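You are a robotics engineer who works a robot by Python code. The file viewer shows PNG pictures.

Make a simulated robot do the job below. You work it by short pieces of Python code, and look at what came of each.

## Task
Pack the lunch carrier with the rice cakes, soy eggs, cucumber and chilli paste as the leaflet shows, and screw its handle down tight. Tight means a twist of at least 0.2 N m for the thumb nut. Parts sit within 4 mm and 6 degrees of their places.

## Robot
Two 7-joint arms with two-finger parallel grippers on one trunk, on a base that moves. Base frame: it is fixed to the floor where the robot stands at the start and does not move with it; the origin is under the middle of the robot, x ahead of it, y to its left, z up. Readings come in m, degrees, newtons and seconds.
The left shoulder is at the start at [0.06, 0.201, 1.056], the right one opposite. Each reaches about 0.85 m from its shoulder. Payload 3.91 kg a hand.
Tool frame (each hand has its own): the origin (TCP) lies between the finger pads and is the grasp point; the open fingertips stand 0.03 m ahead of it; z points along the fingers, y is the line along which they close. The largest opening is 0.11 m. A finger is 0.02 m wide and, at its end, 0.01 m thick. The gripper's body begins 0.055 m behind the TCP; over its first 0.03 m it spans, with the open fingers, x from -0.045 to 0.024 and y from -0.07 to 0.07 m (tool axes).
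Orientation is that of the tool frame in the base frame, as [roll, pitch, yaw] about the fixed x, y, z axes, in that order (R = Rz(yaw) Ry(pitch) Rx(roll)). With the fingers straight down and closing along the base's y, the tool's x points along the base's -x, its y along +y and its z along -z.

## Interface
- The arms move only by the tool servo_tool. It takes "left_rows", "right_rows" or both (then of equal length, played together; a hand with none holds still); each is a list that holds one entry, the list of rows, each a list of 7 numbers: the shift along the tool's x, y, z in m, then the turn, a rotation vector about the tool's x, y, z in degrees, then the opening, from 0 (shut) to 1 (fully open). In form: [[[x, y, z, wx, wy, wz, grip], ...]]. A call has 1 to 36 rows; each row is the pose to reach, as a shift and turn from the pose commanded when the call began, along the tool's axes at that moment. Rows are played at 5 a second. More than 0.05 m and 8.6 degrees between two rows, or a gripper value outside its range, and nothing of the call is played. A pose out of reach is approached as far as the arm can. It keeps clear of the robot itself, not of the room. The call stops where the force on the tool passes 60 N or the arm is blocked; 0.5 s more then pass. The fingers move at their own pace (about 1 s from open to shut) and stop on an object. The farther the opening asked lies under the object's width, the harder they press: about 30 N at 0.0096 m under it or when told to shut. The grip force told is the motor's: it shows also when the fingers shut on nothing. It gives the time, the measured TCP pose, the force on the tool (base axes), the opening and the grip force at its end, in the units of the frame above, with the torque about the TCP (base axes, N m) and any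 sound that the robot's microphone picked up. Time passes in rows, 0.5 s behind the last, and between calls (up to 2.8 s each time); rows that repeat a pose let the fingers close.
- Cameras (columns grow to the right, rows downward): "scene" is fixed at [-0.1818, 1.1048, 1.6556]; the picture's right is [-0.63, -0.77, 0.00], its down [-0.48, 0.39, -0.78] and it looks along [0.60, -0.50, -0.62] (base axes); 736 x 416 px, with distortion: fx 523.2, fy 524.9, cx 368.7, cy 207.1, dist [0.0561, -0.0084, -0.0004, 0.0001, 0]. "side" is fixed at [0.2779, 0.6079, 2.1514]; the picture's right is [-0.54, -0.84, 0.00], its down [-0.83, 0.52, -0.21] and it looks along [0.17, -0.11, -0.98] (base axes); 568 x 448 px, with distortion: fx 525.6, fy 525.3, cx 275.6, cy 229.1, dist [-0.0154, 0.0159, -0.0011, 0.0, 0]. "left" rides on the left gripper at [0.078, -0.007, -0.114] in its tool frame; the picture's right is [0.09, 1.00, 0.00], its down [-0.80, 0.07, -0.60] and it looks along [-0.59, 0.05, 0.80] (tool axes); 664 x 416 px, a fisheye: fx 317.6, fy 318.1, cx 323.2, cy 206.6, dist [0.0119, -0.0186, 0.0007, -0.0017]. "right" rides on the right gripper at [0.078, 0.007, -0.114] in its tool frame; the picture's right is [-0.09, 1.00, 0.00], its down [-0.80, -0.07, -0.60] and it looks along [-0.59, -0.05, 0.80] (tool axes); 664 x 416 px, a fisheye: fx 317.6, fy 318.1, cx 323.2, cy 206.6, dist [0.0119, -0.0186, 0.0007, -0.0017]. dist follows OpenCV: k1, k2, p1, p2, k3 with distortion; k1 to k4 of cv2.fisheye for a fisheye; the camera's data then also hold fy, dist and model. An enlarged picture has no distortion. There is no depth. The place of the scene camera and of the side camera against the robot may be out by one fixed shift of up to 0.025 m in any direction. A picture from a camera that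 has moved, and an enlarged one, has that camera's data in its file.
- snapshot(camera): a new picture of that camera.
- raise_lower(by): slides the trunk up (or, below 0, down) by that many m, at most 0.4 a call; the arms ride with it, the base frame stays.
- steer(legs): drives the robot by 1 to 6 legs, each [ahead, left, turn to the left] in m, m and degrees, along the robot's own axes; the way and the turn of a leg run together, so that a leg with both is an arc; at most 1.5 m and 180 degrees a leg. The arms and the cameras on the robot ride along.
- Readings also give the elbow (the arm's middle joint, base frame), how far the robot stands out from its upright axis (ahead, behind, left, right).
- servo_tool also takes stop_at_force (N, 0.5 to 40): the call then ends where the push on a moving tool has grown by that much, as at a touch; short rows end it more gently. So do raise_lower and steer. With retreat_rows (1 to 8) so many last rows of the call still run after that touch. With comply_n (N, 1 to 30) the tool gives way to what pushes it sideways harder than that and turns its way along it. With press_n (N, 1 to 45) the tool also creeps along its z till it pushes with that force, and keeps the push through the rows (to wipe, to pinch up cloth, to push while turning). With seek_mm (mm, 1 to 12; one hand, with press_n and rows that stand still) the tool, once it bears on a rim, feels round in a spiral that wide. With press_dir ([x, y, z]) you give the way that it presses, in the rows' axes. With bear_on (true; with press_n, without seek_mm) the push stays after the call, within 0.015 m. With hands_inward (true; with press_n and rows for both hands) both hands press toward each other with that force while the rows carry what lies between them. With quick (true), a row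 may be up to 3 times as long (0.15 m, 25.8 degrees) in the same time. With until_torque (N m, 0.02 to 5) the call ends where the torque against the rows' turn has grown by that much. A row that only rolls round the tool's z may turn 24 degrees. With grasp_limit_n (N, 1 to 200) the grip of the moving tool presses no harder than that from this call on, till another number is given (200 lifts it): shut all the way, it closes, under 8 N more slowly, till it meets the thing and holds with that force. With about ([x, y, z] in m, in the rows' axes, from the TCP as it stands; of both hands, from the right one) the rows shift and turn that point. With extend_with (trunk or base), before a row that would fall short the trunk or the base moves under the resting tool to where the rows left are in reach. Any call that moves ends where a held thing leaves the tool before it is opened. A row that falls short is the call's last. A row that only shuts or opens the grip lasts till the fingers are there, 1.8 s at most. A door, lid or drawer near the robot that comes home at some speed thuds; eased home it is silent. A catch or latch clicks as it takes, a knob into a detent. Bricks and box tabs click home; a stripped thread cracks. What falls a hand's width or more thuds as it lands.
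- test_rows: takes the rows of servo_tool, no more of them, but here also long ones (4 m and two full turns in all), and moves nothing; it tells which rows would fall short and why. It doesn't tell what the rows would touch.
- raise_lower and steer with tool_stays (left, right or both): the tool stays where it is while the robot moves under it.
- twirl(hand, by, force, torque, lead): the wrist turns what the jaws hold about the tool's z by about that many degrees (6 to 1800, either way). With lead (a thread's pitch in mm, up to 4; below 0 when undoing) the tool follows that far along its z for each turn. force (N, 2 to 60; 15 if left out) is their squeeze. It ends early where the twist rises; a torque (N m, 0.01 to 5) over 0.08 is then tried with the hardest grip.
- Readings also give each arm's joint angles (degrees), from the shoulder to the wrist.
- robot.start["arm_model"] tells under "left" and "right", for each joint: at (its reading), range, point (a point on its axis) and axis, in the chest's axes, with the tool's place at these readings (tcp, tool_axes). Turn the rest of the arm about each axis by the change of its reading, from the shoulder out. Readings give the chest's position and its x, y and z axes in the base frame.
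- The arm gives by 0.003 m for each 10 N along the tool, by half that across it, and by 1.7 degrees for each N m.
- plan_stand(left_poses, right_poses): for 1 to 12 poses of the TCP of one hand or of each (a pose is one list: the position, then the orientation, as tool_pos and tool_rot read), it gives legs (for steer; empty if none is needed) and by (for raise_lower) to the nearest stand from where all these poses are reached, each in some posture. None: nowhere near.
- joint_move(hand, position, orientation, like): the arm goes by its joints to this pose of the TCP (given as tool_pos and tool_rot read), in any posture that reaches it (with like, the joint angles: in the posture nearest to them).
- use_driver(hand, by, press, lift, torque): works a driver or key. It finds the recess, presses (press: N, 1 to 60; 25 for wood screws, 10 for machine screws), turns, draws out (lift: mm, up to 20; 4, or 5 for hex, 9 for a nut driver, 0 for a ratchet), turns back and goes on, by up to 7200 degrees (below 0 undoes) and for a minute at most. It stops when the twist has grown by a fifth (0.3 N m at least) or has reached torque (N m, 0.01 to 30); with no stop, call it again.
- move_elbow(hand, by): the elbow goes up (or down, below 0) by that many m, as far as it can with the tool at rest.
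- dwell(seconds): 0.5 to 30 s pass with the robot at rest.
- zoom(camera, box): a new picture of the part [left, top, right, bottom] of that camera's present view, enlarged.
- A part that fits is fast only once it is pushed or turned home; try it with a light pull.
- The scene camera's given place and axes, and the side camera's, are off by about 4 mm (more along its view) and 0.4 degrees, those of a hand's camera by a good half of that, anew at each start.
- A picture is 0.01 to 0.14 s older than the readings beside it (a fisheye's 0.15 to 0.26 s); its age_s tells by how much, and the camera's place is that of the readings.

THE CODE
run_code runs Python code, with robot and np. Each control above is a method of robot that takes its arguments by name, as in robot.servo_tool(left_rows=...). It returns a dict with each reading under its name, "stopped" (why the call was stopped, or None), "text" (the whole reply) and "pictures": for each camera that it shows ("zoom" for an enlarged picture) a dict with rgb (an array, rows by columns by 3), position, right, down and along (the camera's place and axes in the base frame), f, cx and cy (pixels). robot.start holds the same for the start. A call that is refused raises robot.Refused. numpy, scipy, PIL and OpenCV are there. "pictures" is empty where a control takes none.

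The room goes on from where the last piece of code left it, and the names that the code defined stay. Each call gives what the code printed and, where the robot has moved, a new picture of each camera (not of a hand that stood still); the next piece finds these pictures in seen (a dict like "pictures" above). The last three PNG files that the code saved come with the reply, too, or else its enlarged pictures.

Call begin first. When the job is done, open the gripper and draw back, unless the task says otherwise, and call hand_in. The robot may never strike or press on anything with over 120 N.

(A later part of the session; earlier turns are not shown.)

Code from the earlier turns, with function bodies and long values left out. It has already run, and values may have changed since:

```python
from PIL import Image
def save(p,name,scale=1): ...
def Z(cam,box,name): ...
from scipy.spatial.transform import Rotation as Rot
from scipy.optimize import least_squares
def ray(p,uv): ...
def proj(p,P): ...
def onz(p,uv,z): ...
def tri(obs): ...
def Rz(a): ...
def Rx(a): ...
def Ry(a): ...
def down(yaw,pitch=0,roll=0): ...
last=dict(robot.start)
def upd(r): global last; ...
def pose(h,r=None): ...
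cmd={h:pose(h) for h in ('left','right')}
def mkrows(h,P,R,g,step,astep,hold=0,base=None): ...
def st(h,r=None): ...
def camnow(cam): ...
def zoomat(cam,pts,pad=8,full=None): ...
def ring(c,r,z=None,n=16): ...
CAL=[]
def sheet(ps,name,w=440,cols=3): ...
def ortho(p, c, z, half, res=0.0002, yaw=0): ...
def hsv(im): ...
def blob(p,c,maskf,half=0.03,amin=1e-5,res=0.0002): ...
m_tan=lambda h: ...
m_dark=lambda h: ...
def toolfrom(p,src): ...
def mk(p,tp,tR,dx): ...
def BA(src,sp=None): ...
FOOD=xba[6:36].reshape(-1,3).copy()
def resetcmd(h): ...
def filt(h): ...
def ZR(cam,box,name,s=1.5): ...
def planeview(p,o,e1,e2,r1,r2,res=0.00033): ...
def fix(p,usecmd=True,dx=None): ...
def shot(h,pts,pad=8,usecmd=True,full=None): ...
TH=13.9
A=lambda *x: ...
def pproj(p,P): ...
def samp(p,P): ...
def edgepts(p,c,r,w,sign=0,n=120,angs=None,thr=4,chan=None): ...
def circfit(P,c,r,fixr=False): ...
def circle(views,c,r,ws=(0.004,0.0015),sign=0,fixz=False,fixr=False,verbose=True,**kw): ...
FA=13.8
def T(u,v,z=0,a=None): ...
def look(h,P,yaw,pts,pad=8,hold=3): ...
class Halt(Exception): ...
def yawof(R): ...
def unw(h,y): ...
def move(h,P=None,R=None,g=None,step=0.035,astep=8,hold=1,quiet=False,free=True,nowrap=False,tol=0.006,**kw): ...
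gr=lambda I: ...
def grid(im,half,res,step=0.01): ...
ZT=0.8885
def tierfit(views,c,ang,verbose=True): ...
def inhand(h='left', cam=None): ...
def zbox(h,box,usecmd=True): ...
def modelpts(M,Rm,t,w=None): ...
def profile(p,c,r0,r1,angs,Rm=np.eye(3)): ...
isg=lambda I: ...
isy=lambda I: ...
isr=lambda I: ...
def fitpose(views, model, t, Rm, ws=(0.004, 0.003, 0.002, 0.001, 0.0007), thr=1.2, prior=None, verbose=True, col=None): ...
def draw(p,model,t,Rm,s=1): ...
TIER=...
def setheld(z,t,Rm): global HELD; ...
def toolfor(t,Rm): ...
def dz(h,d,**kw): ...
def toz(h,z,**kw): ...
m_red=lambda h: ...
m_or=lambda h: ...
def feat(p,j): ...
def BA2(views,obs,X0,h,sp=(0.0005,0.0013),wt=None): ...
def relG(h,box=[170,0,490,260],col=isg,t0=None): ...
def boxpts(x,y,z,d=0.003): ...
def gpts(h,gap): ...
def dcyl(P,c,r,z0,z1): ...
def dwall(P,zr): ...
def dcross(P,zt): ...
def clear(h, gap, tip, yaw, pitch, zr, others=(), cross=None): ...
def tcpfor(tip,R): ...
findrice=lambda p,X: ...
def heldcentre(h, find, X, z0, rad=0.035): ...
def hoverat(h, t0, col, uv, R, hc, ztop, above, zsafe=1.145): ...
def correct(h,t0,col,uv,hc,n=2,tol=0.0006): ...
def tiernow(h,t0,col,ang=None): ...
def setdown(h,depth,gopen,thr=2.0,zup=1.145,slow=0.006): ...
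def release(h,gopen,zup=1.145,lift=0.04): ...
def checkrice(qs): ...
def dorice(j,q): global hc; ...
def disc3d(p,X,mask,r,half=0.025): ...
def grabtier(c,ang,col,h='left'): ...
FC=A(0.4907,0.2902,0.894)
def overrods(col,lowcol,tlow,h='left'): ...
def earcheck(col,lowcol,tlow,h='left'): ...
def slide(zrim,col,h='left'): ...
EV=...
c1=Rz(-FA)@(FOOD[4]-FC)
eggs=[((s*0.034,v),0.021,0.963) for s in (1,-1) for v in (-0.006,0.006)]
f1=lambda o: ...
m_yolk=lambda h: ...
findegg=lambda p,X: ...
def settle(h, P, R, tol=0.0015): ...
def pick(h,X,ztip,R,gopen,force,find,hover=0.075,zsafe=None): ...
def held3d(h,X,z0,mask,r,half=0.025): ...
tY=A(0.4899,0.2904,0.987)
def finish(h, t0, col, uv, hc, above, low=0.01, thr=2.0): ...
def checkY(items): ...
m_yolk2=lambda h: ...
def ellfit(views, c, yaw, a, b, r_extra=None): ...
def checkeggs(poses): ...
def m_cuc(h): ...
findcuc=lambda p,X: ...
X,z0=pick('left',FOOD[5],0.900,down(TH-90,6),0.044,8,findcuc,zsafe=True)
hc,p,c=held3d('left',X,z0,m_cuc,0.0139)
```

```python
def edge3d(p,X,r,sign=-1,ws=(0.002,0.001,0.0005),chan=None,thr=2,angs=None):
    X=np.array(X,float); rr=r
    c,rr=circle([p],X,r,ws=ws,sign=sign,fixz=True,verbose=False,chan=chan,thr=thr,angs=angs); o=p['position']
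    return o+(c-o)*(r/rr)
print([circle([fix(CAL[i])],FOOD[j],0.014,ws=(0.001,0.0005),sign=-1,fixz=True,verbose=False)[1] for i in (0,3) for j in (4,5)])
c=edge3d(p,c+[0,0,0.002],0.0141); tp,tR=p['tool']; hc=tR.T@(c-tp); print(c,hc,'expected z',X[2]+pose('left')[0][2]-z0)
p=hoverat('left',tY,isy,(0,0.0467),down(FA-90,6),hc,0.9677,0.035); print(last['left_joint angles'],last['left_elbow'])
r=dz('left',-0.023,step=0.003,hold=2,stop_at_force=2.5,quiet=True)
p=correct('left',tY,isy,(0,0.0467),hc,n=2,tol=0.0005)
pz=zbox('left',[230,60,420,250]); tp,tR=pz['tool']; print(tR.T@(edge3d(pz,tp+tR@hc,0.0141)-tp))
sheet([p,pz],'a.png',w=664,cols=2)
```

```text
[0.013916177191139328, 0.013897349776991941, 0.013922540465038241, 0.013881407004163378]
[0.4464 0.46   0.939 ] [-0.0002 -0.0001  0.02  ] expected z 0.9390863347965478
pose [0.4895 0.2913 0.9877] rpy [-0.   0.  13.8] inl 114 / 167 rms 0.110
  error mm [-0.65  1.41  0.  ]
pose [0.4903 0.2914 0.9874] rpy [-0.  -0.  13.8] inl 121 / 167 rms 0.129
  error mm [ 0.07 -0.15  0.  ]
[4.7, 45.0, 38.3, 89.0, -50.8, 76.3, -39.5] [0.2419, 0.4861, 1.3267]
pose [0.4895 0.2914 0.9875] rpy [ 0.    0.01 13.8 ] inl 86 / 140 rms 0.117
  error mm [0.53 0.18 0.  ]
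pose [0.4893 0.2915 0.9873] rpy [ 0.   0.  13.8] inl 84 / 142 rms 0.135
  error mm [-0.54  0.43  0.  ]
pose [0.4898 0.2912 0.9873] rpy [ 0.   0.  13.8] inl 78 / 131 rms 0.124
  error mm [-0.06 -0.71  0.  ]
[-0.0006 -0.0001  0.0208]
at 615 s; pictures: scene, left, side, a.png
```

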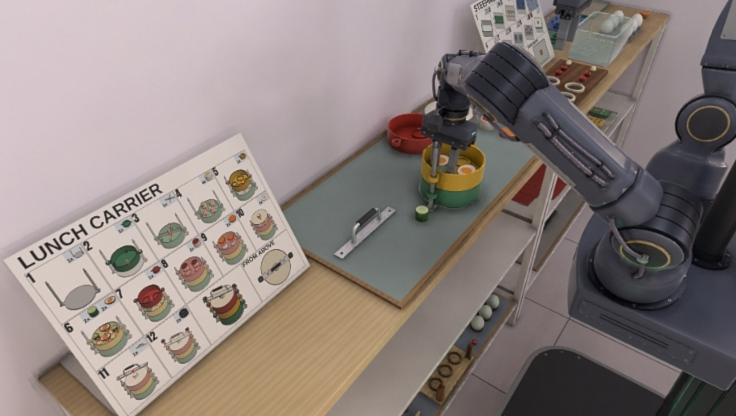

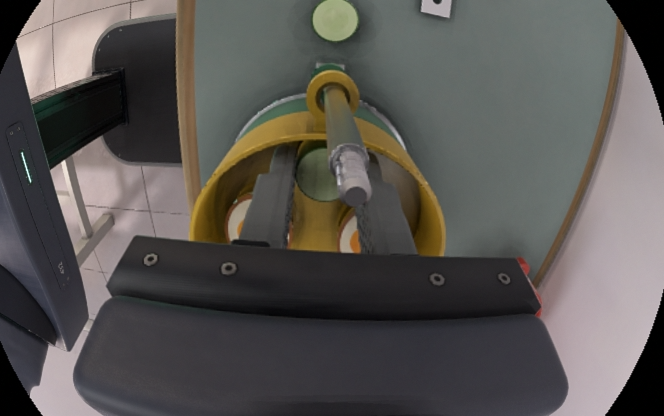

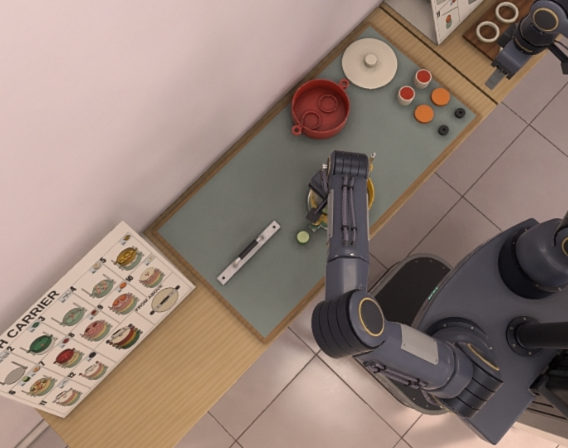

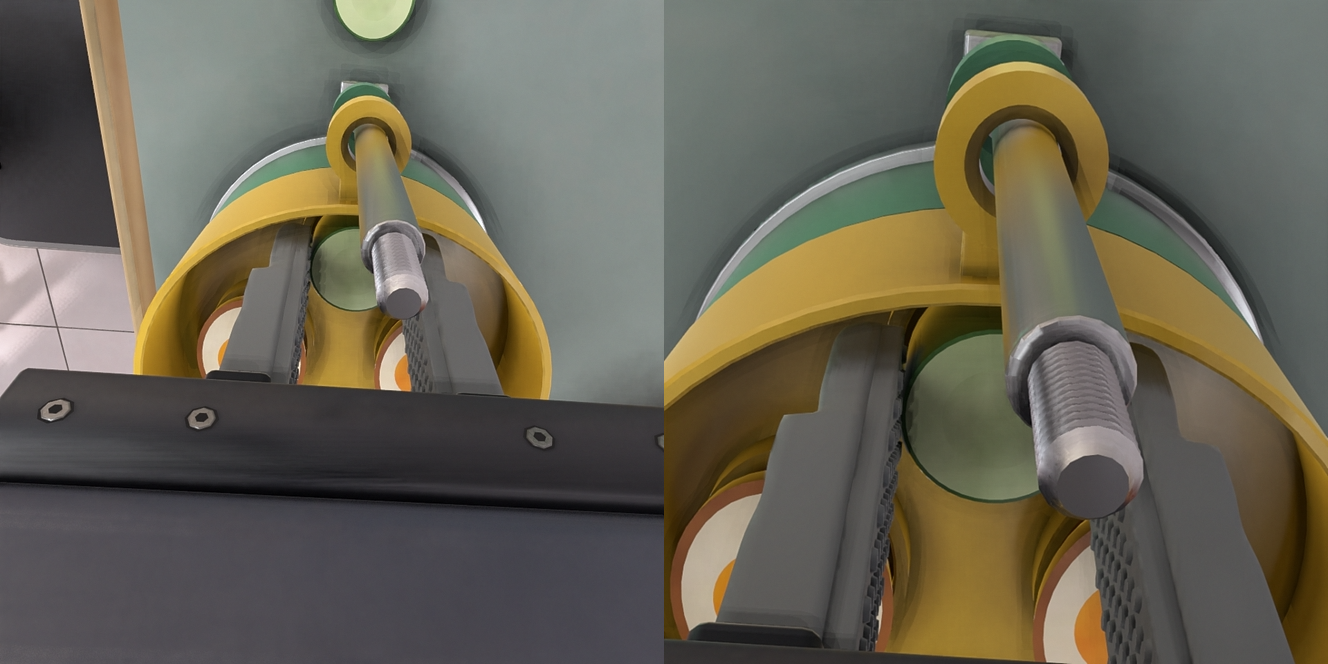

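```python
move('left',cmd['left'][0]+T(0,-0.0016),hold=2,free=False)
z=cmd['left'][0][2]-0.012
r=toz('left',z-0.003,step=0.0007,stop_at_force=2,free=False); print(pose('left')[0][2]-z)
save(zbox('left',[230,60,420,250]),'a.png')
```

```text
left t 616.0 p [0.481  0.3344 0.9987] yaw -76.3 z [-0.026   0.0995 -0.9947] F [-0.4, -0.3, -0.5] T [0.0, -0.01, 0.01] gap 0.0288 gf 8.5 stop None
left t 620.6 p [0.4799 0.3341 0.9857] yaw -76.3 z [-0.0277  0.099  -0.9947] F [-0.5, -0.3, 0.0] T [0.03, 0.0, -0.01] gap 0.0288 gf 8.1 stop stopped in row 21 (left hand): the force on the tool changed by as much as was asked; the commanded pose now lies on the row's line, as far along as the tool got
-0.0016679503995924438
at 621 s; pictures: scene, left, side, a.png
```

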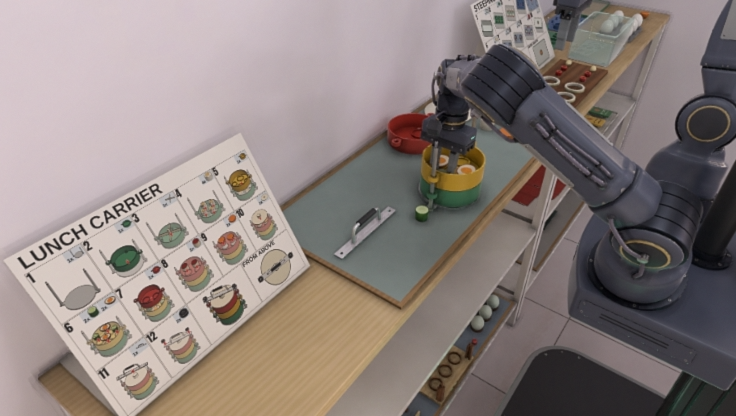

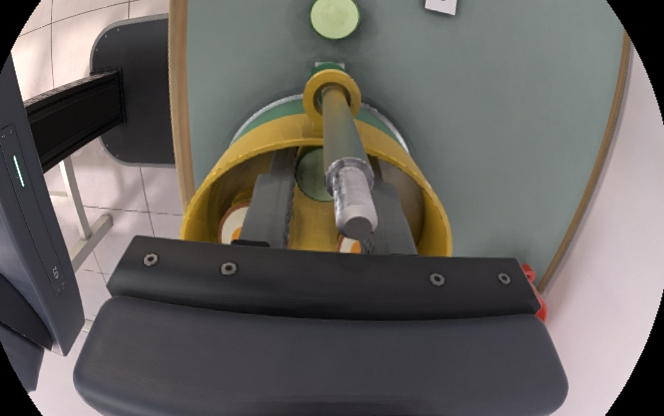

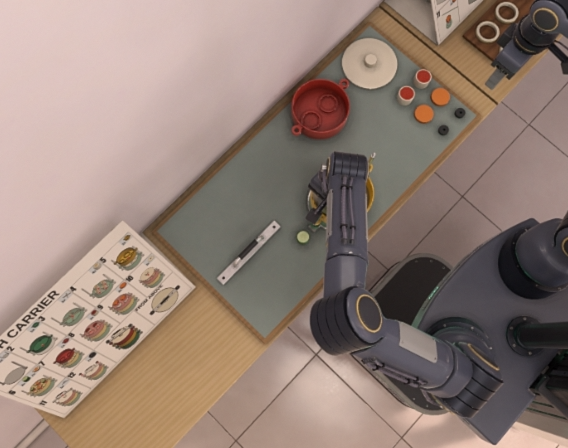

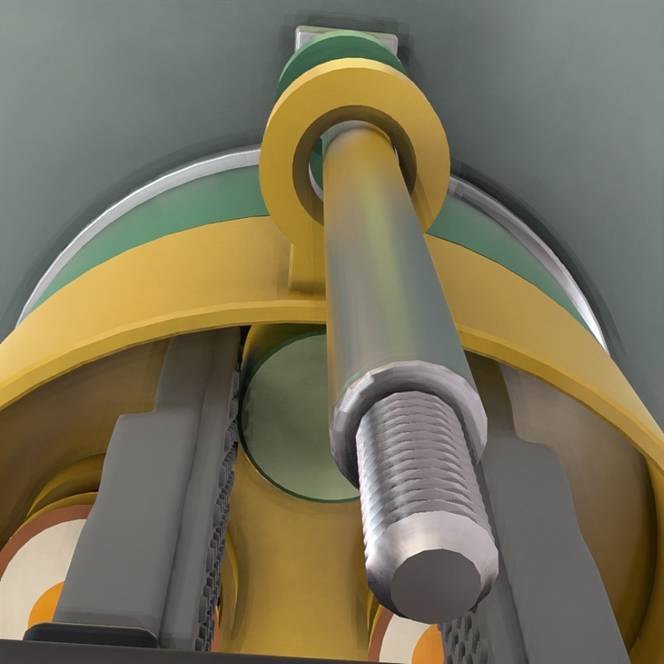

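```python
release('left',0.036)
for pitch in (15,20):
  for y in (40,45,50,55,125,130,135):
    print(pitch,y,f1(clear('left',0.042,(c1[0],c1[1],0.900),y,pitch,0.987,[((0,0.087),0.0115,0.984)])))
print(f1(clear('left',0.036,(0,-0.0467,0.9565),90,15,0.987,eggs)))
p=look('left',tY+T(-0.03,0.03,0.16),TH,np.r_[ring(tY,0.075),ring(FOOD[4],0.02)],pad=2); t,_=fitpose([p],TIER[:2],tY,Rz(FA),col=isy,prior=(A(0.01,0.01,0.001),A(0.02,0.02,0.02)))
c=edge3d(p,t+T(0,0.0467,-0.0193,FA),0.0139); print((Rz(-FA)@(c-t)*1000).round(1)); print(findcuc(p,FOOD[4])-FOOD[4]); save(p,'a.png')
```

```text
left t 622.0 p [0.4797 0.3339 0.986 ] yaw -76.3 z [-0.0277  0.099  -0.9947] F [0.7, -0.1, -0.3] T [-0.03, 0.03, 0.03] gap 0.0355 gf 0.1 stop None
15 40 {'rod': 1.6, 'wall': 16.5, 'other': 4.6}
15 45 {'rod': -0.8, 'wall': 21.1, 'other': 7.0}
15 50 {'rod': -3.4, 'wall': 25.9, 'other': 9.2}
15 55 {'rod': -2.7, 'wall': 29.9, 'other': 11.2}
15 125 {'rod': 10.3, 'wall': 29.3, 'other': 9.5}
15 130 {'rod': 12.9, 'wall': 24.5, 'other': 7.3}
15 135 {'rod': 12.1, 'wall': 19.8, 'other': 4.9}
20 40 {'rod': 1.6, 'wall': 23.5, 'other': 4.9}
20 45 {'rod': -0.8, 'wall': 26.2, 'other': 7.3}
20 50 {'rod': -3.1, 'wall': 28.1, 'other': 9.5}
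20 55 {'rod': -3.0, 'wall': 30.2, 'other': 11.5}
20 125 {'rod': 10.3, 'wall': 29.6, 'other': 9.7}
20 130 {'rod': 12.9, 'wall': 27.6, 'other': 7.6}
20 135 {'rod': 12.4, 'wall': 25.7, 'other': 5.2}
{'rod': 30.8, 'wall': 5.4, 'other': 7.4}
pose [0.4894 0.2911 0.9871] rpy [ 0.02  0.   13.8 ] inl 239 / 313 rms 0.111
[  1.6  47.9 -19.6]
[-0.0019  0.001  -0.    ]
at 630 s; pictures: scene, left, side, a.png
```

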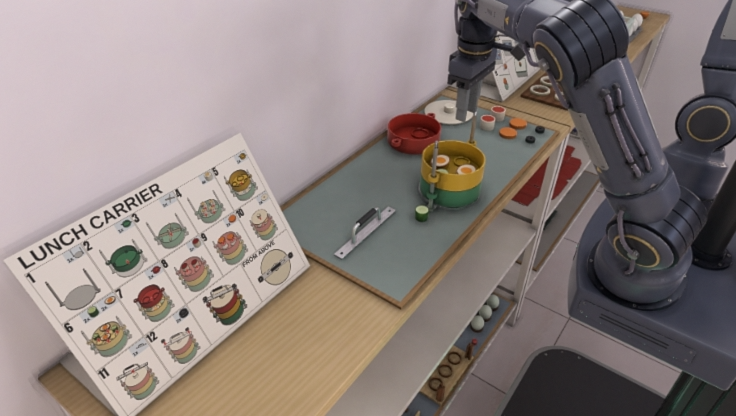

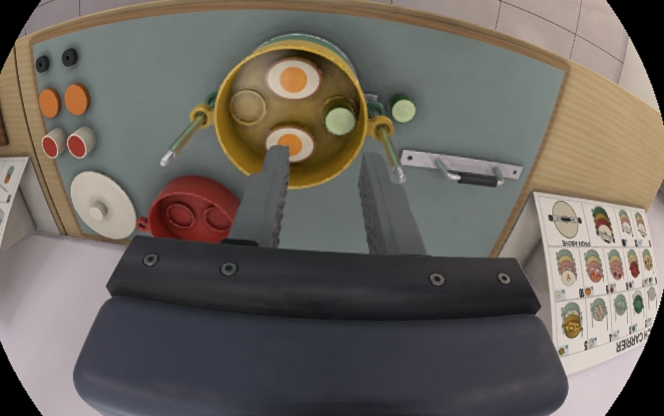

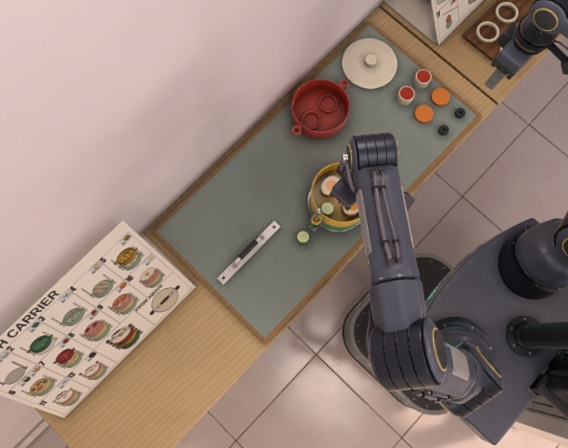

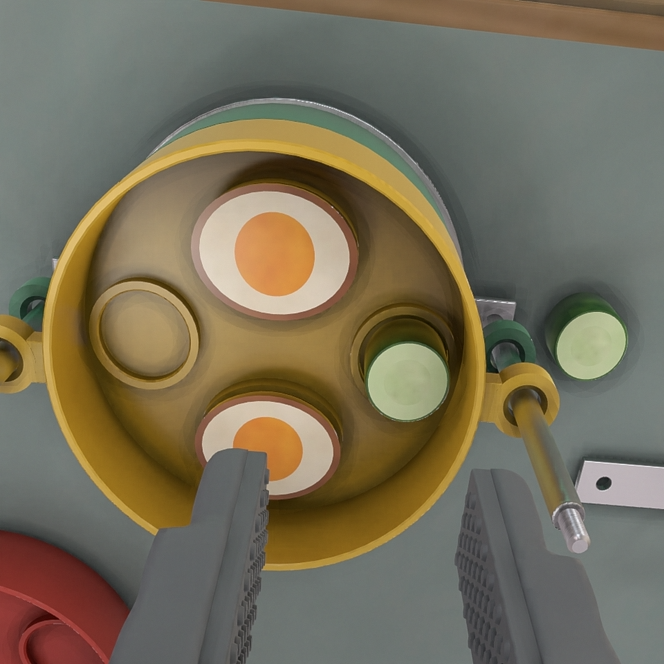

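```python
Rp=down(FA+130,15)
findcuc=lambda p,X:circle([p],X,0.0139,ws=(0.004,0.0015,0.0006),sign=-1,fixz=True,fixr=True)[0]
move('left',[0.45,0.43,1.16],TH+60,quiet=True)
X,z0=pick('left',FOOD[4],0.9005,Rp,0.042,8,findcuc,zsafe=True); print(last['left_joint angles'])
Xh=X+[0,0,pose('left')[0][2]-z0]; p=shot('left',ring(Xh,0.033),pad=3); c=edge3d(p,Xh,0.0139,ws=(0.003,0.001,0.0005)); tp,tR=p['tool']; hc=tR.T@(c-tp); print(c-Xh,hc); save(p,'a.png')
```

```text
circle [0.4611 0.412  0.9108] r 0.0139 inl 120 / 120
found [0.4611 0.412  0.9108] shift mm [-1.  -0.9  0. ]
  arm error mm [-0.1  0.6  0.6]
left t 651.3 p [0.4553 0.4162 0.9303] yaw 143.8 z [ 0.2116 -0.1549 -0.965 ] F [0.2, -1.7, 1.0] T [-0.07, 0.02, -0.02] gap 0.0291 gf 6.6 stop None
left t 653.5 p [0.4557 0.4168 0.9607] yaw 143.8 z [ 0.2112 -0.1524 -0.9655] F [0.0, -0.4, 0.3] T [0.0, 0.04, -0.02] gap 0.0291 gf 7.4 stop None
[0.7, 32.1, 0.4, 105.1, -15.3, 33.8, 139.9]
[-0.0006  0.001   0.0005] [ 0.002  -0.0002  0.0197]
at 654 s; pictures: scene, left, side, a.png
```

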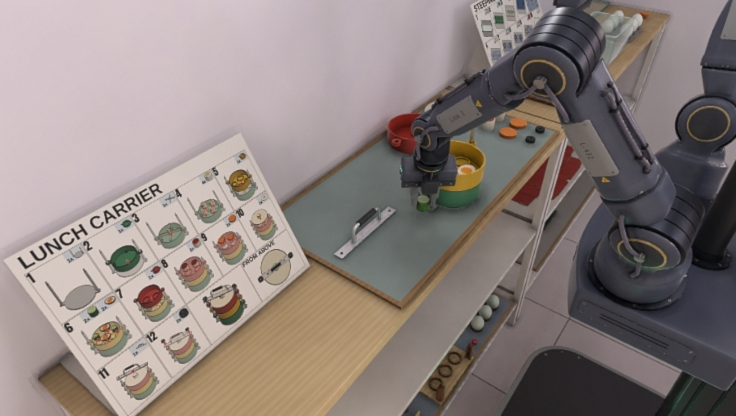

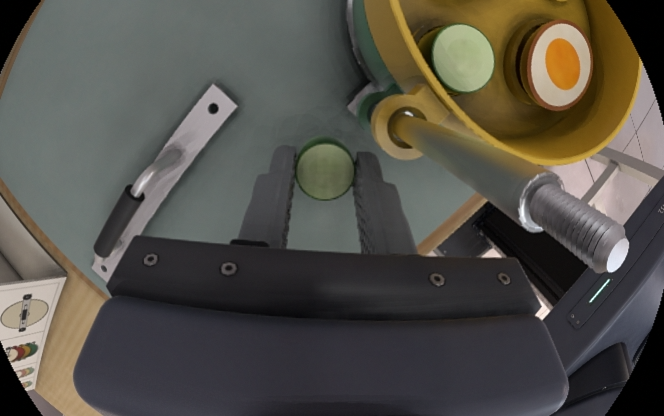

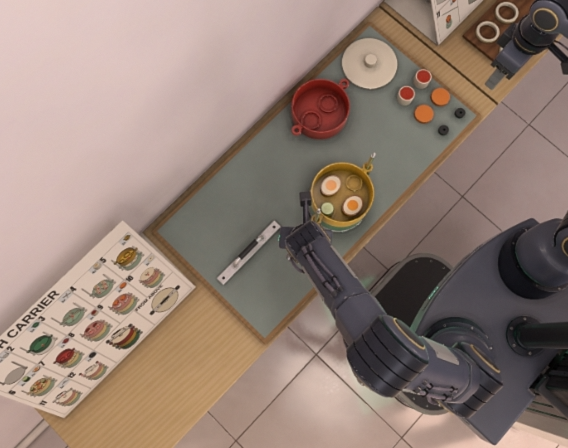

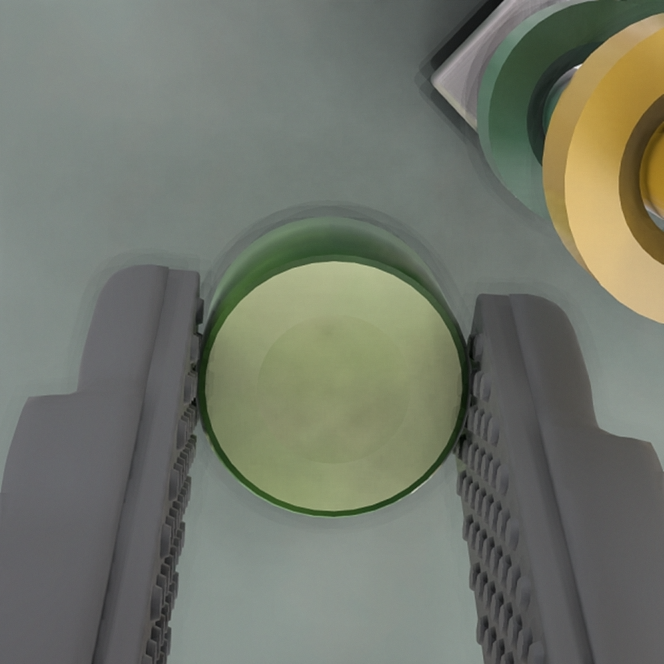

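```python
for y in (90,100,105): print(y,f1(clear('left',0.036,(0,-0.0467,0.9565),y,15,0.987,eggs)))
r=toz('left',1.08,step=0.005,stop_at_force=4,quiet=True); assert not r['stopped']
p=hoverat('left',tY,isy,(0,-0.0467),down(FA+100,15),hc,0.9677,0.035); print(last['left_joint angles'],last['left_elbow'])
r=dz('left',-0.023,step=0.003,hold=2,stop_at_force=2.5,quiet=True)
p=correct('left',tY,isy,(0,-0.0462),hc,n=2,tol=0.0005)
pz=zbox('left',[230,60,420,250]); tp,tR=pz['tool']; print(tR.T@(edge3d(pz,tp+tR@hc,0.0139)-tp))
sheet([p,pz],'a.png',w=664,cols=2)
```

```text
90 {'rod': 30.8, 'wall': 5.4, 'other': 7.4}
100 {'rod': 27.2, 'wall': 2.0, 'other': 3.6}
105 {'rod': 25.5, 'wall': 0.4, 'other': 2.2}
pose [0.4899 0.291  0.9872] rpy [-0.   0.  13.8] inl 117 / 182 rms 0.111
  error mm [0.6  0.36 0.  ]
pose [0.4901 0.291  0.9872] rpy [ 0.  -0.  13.8] inl 120 / 184 rms 0.115
  error mm [0.61 0.34 0.  ]
pose [0.4903 0.2906 0.9868] rpy [ 0.  -0.  13.8] inl 124 / 186 rms 0.118
  error mm [-0.39 -0.82  0.  ]
[-13.4, 39.7, 12.0, 91.2, -17.5, 50.5, 133.5] [0.2307, 0.421, 1.3677]
pose [0.4904 0.291  0.9869] rpy [-0.   0.  13.8] inl 114 / 161 rms 0.112
  error mm [-0.47 -0.65  0.  ]
pose [0.4903 0.2905 0.9867] rpy [-0.   0.  13.8] inl 113 / 160 rms 0.109
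  error mm [0.14 0.18 0.  ]
[ 0.002  -0.0002  0.0196]
at 677 s; pictures: scene, left, side, a.png
```

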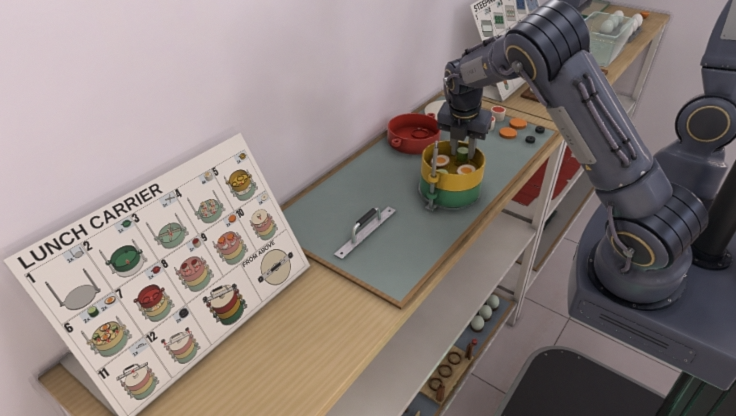

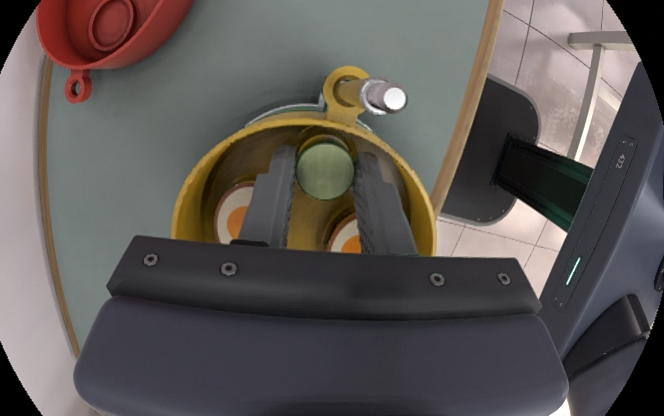

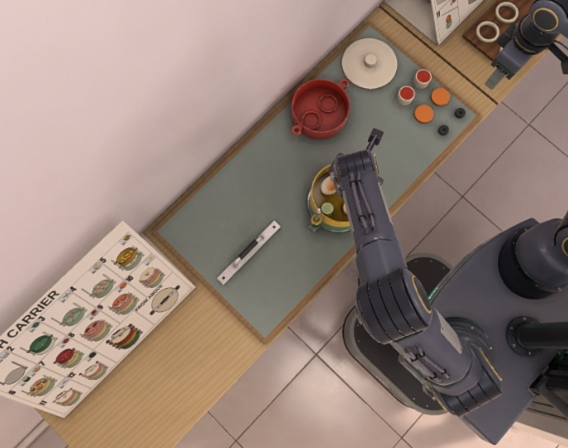

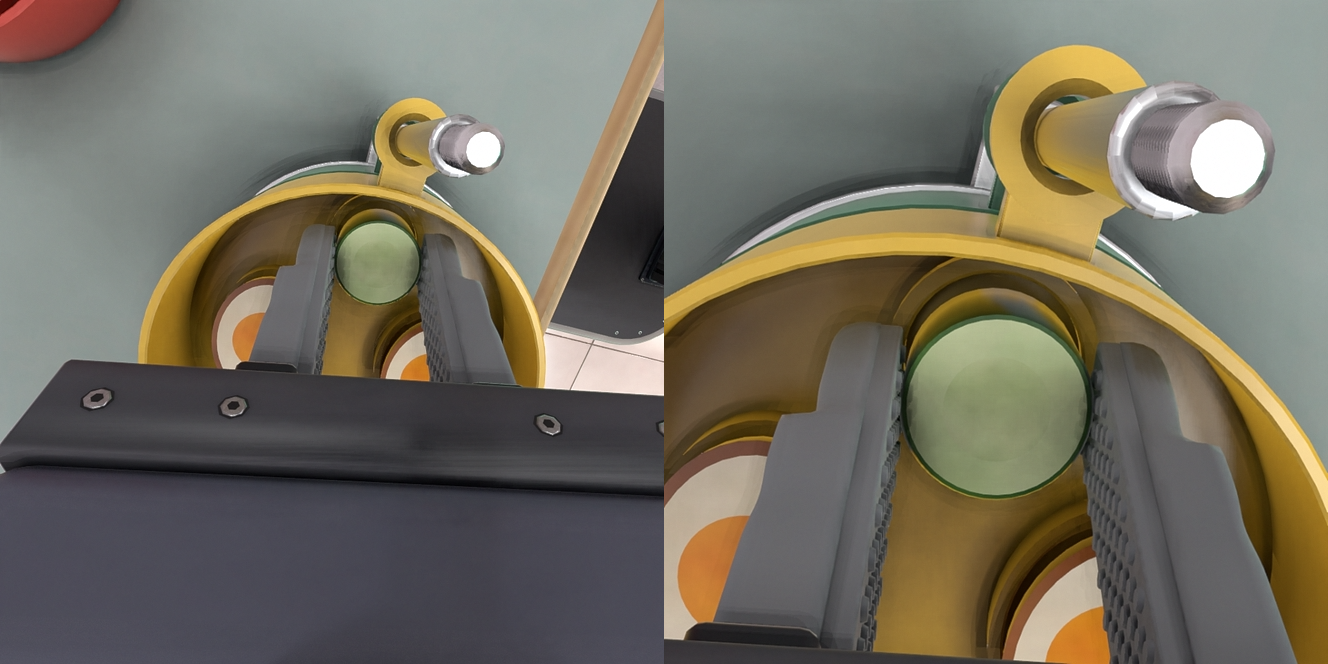

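```python
z=cmd['left'][0][2]-0.012
r=toz('left',z-0.004,step=0.0007,stop_at_force=2,free=False); print(pose('left')[0][2]-z)
assert pose('left')[0][2]-z<0.002
release('left',0.0345)
move('left',tY+T(-0.02,0,0.16),TH+30,g=0.9,quiet=True)
def checkcuc(poses):
    for P,yaw in poses:
        p=look('left',P,yaw,ring(tY,0.075),pad=2); t,_=fitpose([p],TIER[:2],tY,Rz(FA),col=isy,prior=(A(0.01,0.01,0.001),A(0.02,0.02,0.02)),verbose=False); print(t)
        for s in (1,-1):
            c=edge3d(p,t+T(0,s*0.0467,-0.0193,FA),0.0139); print(' cuc',(Rz(-FA)@(c-t)*1000).round(1))
            e,rpy,rms=ellfit([p],t+T(s*0.034,0,-0.0243,FA),FA,0.019,0.0245,0.013); print(' egg',(Rz(-FA)@(e-t)*1000).round(1),rpy,rms)
    return p
p=checkcuc([(tY+T(0.02,0,0.16),TH+30),(tY+T(0.03,0,0.16),TH)]); save(p,'a.png')
```

```text
left t 680.8 p [0.4982 0.2523 0.9879] yaw 113.9 z [ 0.1055 -0.2382 -0.9655] F [-0.6, 0.1, -0.5] T [0.02, -0.03, 0.01] gap 0.0291 gf 7.2 stop stopped in row 18 (left hand): the force on the tool changed by as much as was asked; the commanded pose now lies on the row's line, as far along as the tool got
0.0017161683602363587
left t 682.2 p [0.4988 0.2523 0.9867] yaw 113.9 z [ 0.1039 -0.2389 -0.9655] F [-0.7, -0.8, 0.2] T [-0.02, 0.0, 0.03] gap 0.0343 gf 0.1 stop None
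[0.4898 0.2907 0.9879]
 cuc [  1.1  48.4 -19.7]
 egg [ 33.5  -0.1 -24.2] [ 0.3  0.  14.4] 0.075
 cuc [  1.  -46.7 -19.7]
 egg [-35.8   0.1 -23.9] [-0.2 -0.4 14.4] 0.065
[0.4892 0.2897 0.9875]
 cuc [  1.6  48.1 -19.8]
 egg [ 33.5  -0.6 -23.9] [-0.1  0.  13.6] 0.07
 cuc [  0.6 -47.1 -19.8]
 egg [-35.8   0.2 -24. ] [-0.1  0.2 13.5] 0.057
at 693 s; pictures: scene, left, side, a.png
```

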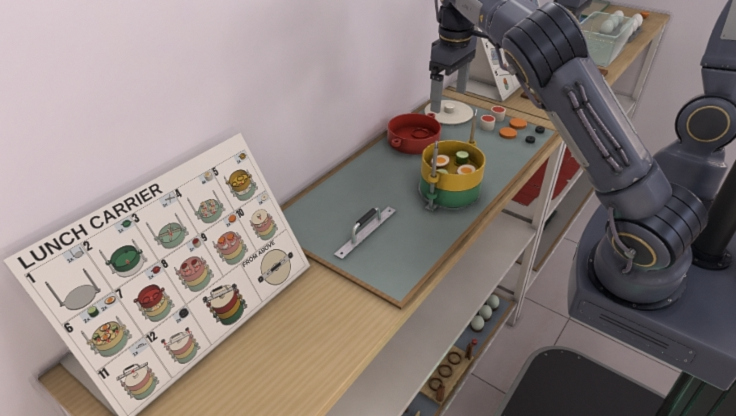

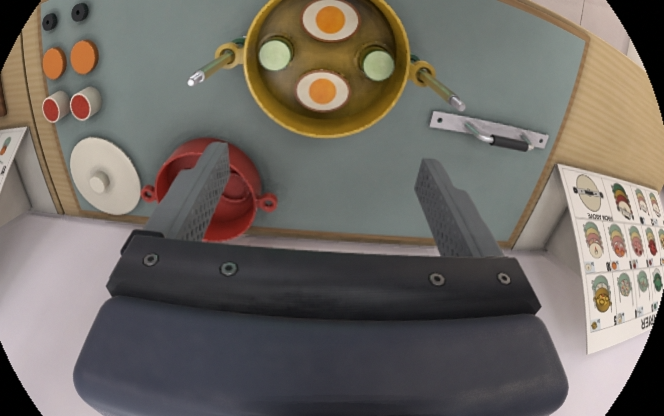

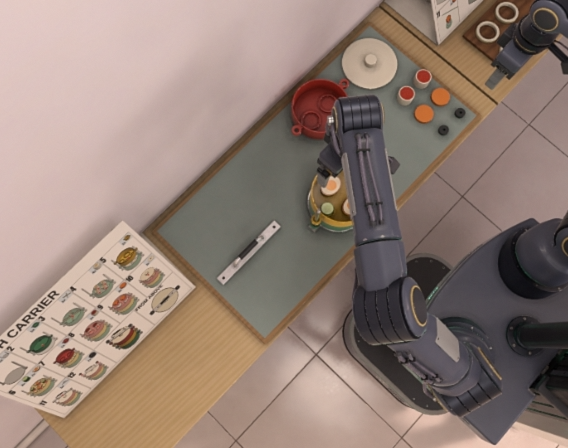

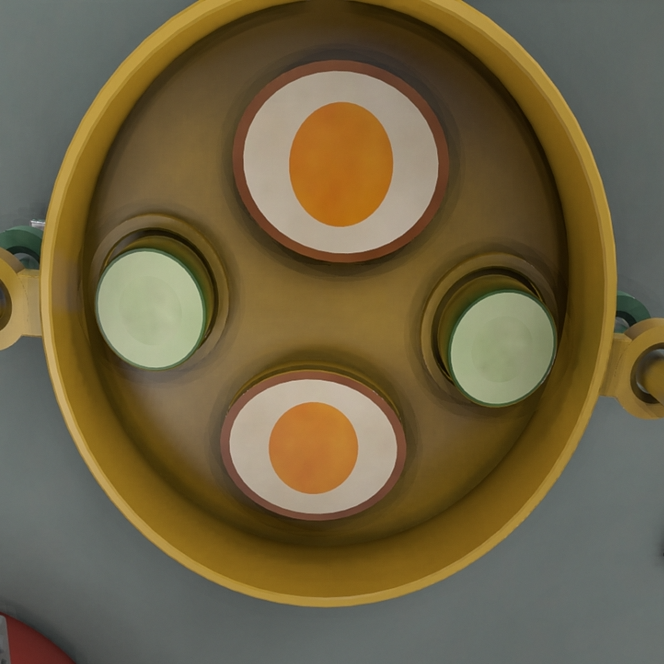

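```python
move('left',[0.30,0.62,1.20],TH,quiet=True)
RCn=A(0.711,0.207,0.934); RV=[]
for yaw,P in [(TH,RCn+T(-0.07,-0.02,0.19)),(TH+90,RCn+T(-0.07,0.0,0.19))]:
    RV.append(look('right',P,yaw,np.r_[ring(RCn,0.1),ring(RCn,0.075,ZT)],pad=2)); print(last['right_joint angles'])
for p in RV:
    t,Rm=fitpose([p],TIER[:2],RCn,Rz(TH),col=isr,ws=(0.004,0.004,0.003,0.002,0.001),prior=(A(0.02,0.02,0.001),A(0.02,0.02,0.02)))
    tierfit([p],t,TH,verbose=False)
sheet([grid(ortho(p,t,0.899,(0.075,0.105),0.0002,TH)[0],(0.075,0.105),0.0002) for p in RV],'a.png',w=1050,cols=1)
```

```text
[-17.2, 52.0, 0.4, 43.4, -19.6, 90.5, 18.1]
[-13.9, 54.4, 13.8, 41.5, -29.7, 92.9, -66.8]
pose [0.7141 0.1975 0.9346] rpy [ 0.   -0.02 13.9 ] inl 253 / 301 rms 0.123
tier [0.7139 0.1974 0.9346] ears mid [0.7142 0.1975 0.9312] len 0.1738 ang 13.67
pose [0.7141 0.1982 0.9352] rpy [ 0.01 -0.01 13.9 ] inl 294 / 384 rms 0.109
tier [0.7139 0.198  0.9352] ears mid [0.7141 0.1983 0.9318] len 0.1740 ang 13.67
at 704 s; pictures: scene, right, left, side, a.png
```

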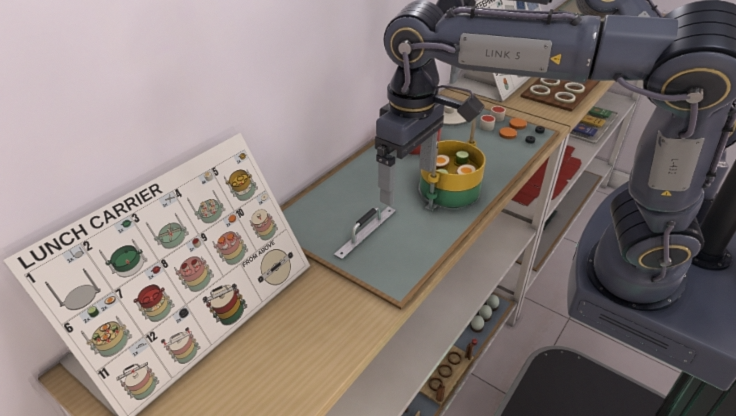

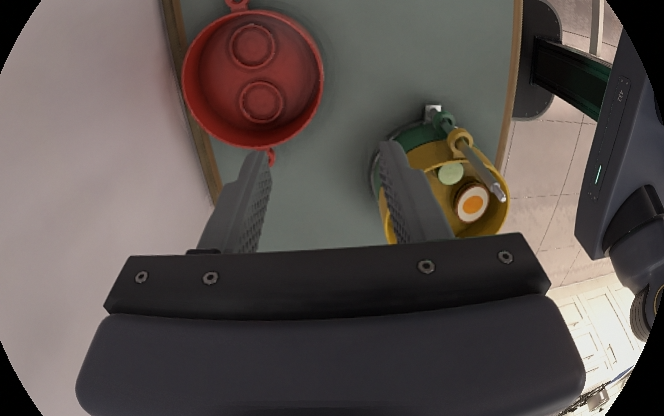

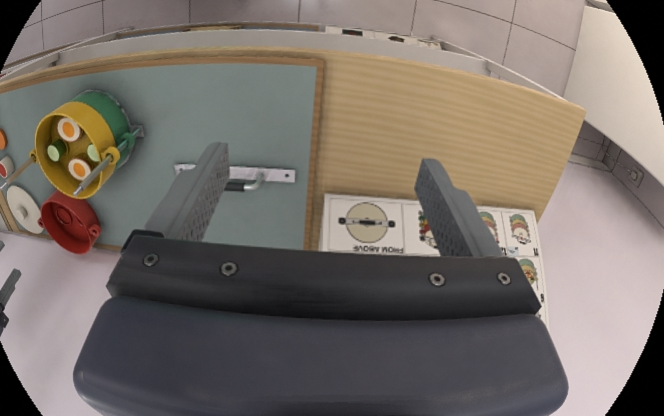

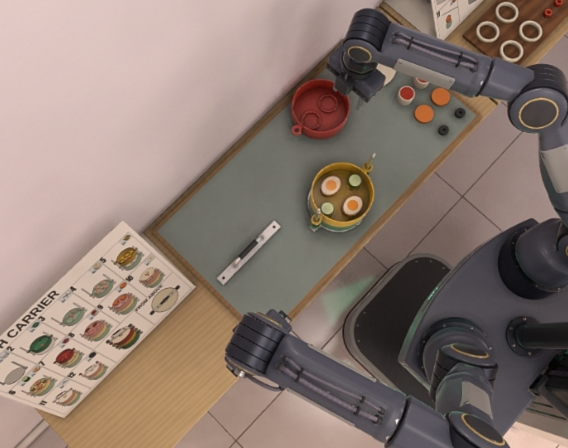

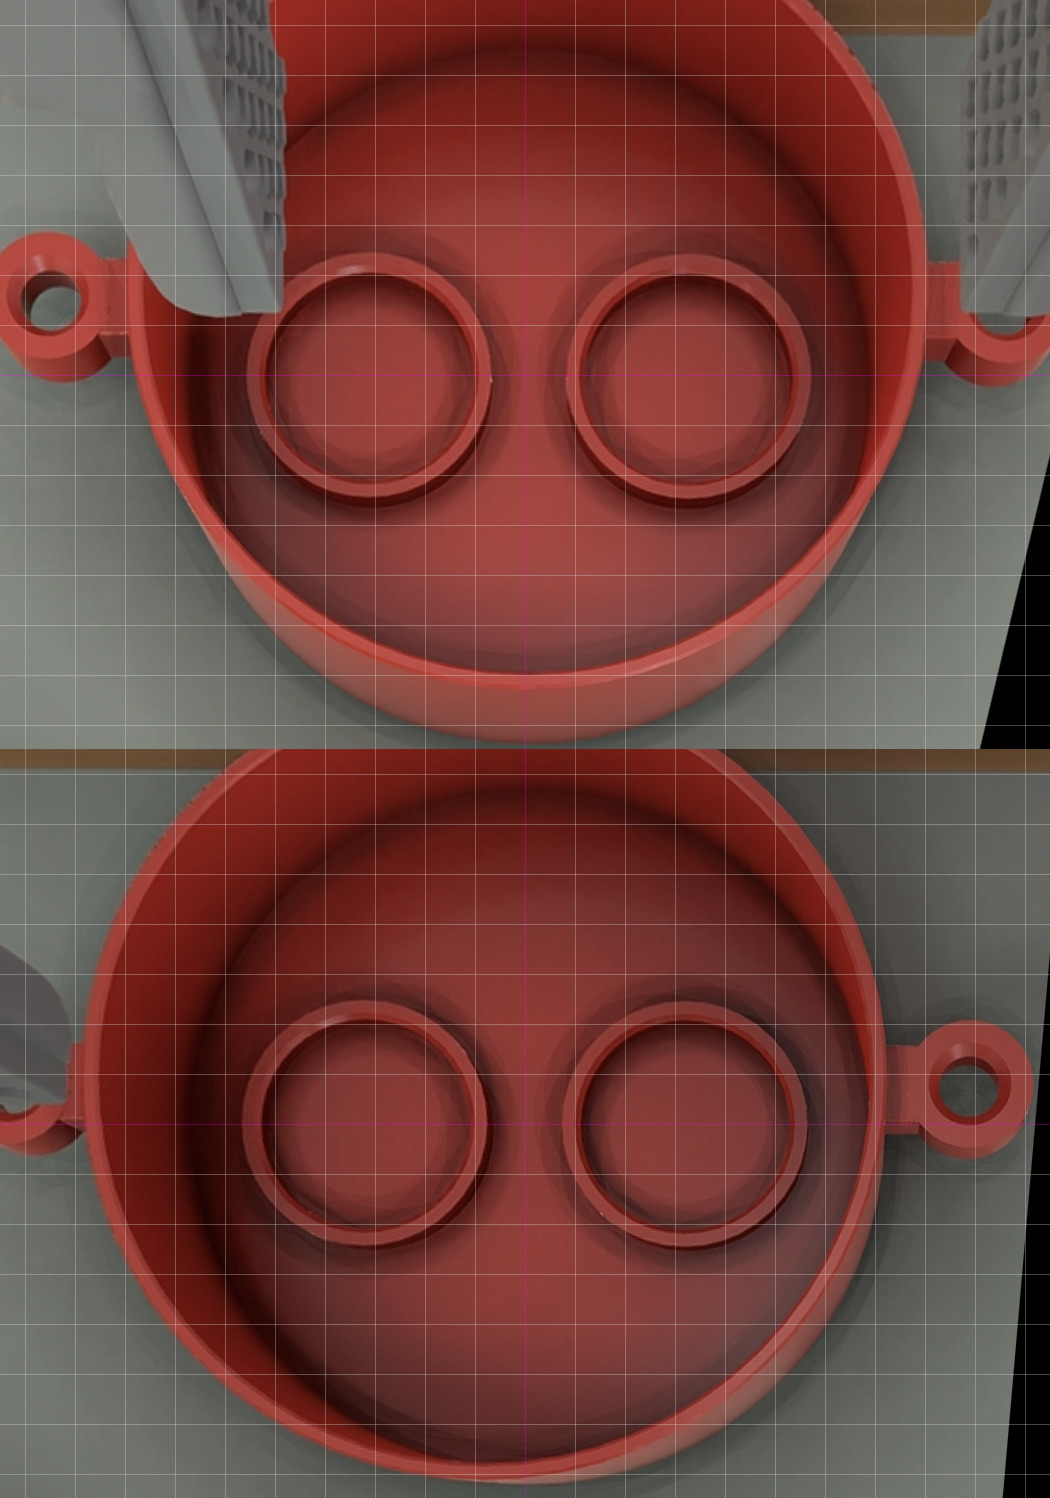

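```python
grabtier(A(0.714,0.1978,0.9348),13.7,isr,h='right'); print(last['right_elbow'])
import shutil; shutil.copy('a.png','b.png')
def overrods(col,lowcol,tlow,h='left'):
    toz(h,1.06,step=0.015,quiet=True); move(h,cmd[h][0]+T(-0.015,0,0.09),step=0.02,quiet=True)
    P,R=toolfor(A(FC[0],FC[1],1.145),Rz(FA)); move(h,P,R,step=0.02,hold=3,quiet=True)
    P,R=toolfor(A(FC[0],FC[1],1.095),Rz(FA)); r=move(h,P,R,step=0.005,hold=3,stop_at_force=4); assert not r['stopped']
    return earcheck(col,lowcol,tlow,h)
z1=overrods(isr,isy,tY,h='right')
```

```text
pose [0.7141 0.1975 0.9346] rpy [ 0.03 -0.05 13.66] inl 331 / 422 rms 0.112
shift [ 0.1388 -0.304  -0.1569]
right t 711.5 p [0.6445 0.1801 0.9385] yaw 103.9 z [-0.0004  0.0017 -1.    ] F [-1.1, -0.7, -0.1] T [0.0, 0.01, 0.01] gap 0.0246 gf 0.1 stop None
right t 714.3 p [0.6467 0.1805 0.9399] yaw 103.7 z [-0.0021  0.0013 -1.    ] F [0.9, 0.7, -0.4] T [0.02, -0.05, 0.11] gap 0.0043 gf 30.1 stop None
right t 716.0 p [0.6451 0.18   0.9681] yaw 103.4 z [ 0.0008 -0.0034 -1.    ] F [-0.1, 0.6, -1.9] T [-0.06, 0.14, 0.0] gap 0.0043 gf 30.3 stop None
[-0.12, -0.13, -2.13]
pose [0.7137 0.1963 0.9629] rpy [-0.05 -0.08 12.54] inl 232 / 281 rms 0.108
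[ 0.0004 -0.0703  0.0059]
[0.4196, -0.0147, 1.2776]
right t 726.4 p [0.4236 0.2719 1.1002] yaw 104.8 z [-0.0009  0.0034 -1.    ] F [0.4, 0.3, -2.8] T [-0.03, 0.12, 0.02] gap 0.0043 gf 29.9 stop None
pose [0.491  0.2899 1.0954] rpy [ 0.28 -0.13 13.81] inl 228 / 284 rms 0.101
pose [0.4893 0.2903 0.987 ] rpy [-0.  -0.  13.8] inl 49 / 86 rms 0.127
lower minus held (u,v) [-1.5489  0.8165]
at 727 s; pictures: scene, right, side, b.png, a.png
```

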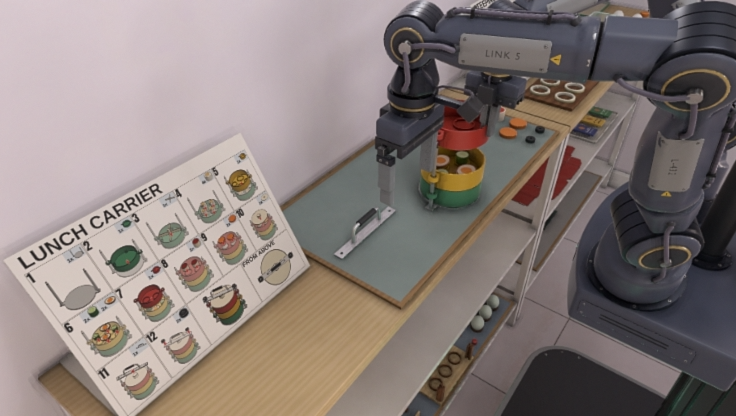

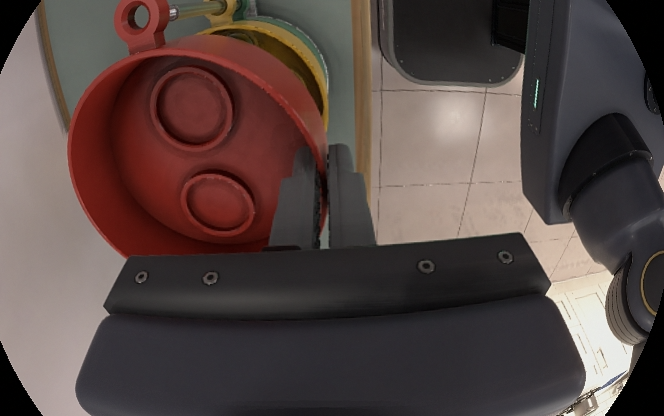

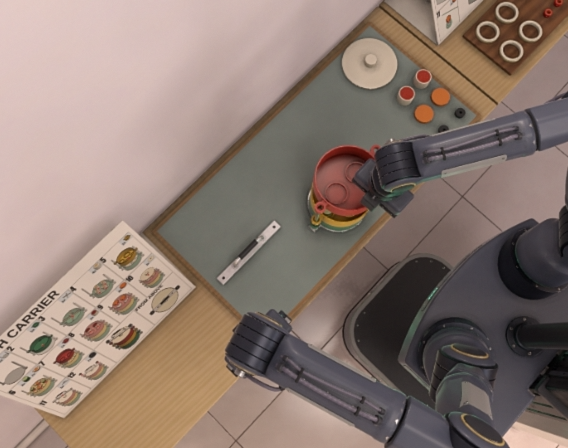

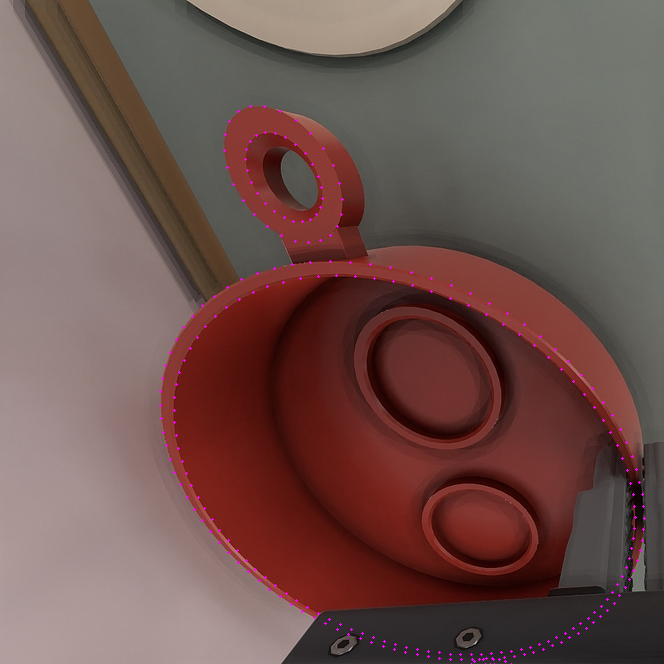

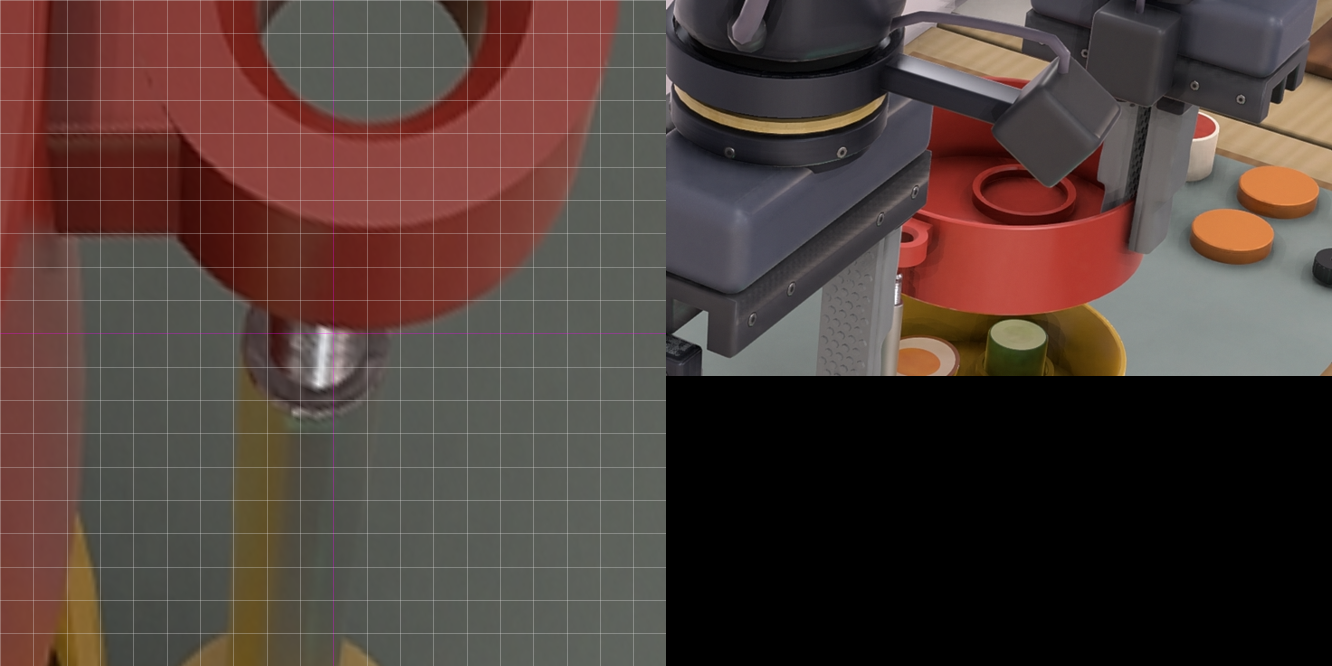

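```python
move('right',cmd['right'][0]+T(-0.0008,0.0007),hold=2,free=False)
slide(1.033,isr,h='right')
```

```text
right t 727.8 p [0.4212 0.2738 1.1001] yaw 104.8 z [-0.0009  0.0034 -1.    ] F [1.3, 0.3, -0.9] T [-0.02, 0.15, -0.02] gap 0.0043 gf 30.5 stop None
right t 730.4 p [0.4208 0.2742 1.0802] yaw 104.8 z [ 0.0043 -0.0025 -1.    ] F [-0.8, 0.2, -2.3] T [-0.02, 0.12, 0.01] gap 0.0043 gf 30.0 stop None
right t 731.8 p [0.4218 0.273  1.0737] yaw 104.7 z [ 0.0076 -0.0016 -1.    ] F [1.5, 2.1, -2.2] T [-0.11, -0.02, -0.05] gap 0.0043 gf 29.5 stop stopped in row 4 (right hand): the force on the tool changed by as much as was asked; the commanded pose now lies on the row's line, as far along as the tool got
Traceback (most recent call last):
  File "code76", line 2, in <module>
    slide(1.033,isr,h='right')
    ~~~~~^^^^^^^^^^^^^^^^^^^^^
  File "code59", line 4, in slide
    if r['stopped']: raise Halt('caught')
                     ^^^^^^^^^^^^^^^^^^^^
Halt: caught
at 732 s; pictures: scene, right, side
```

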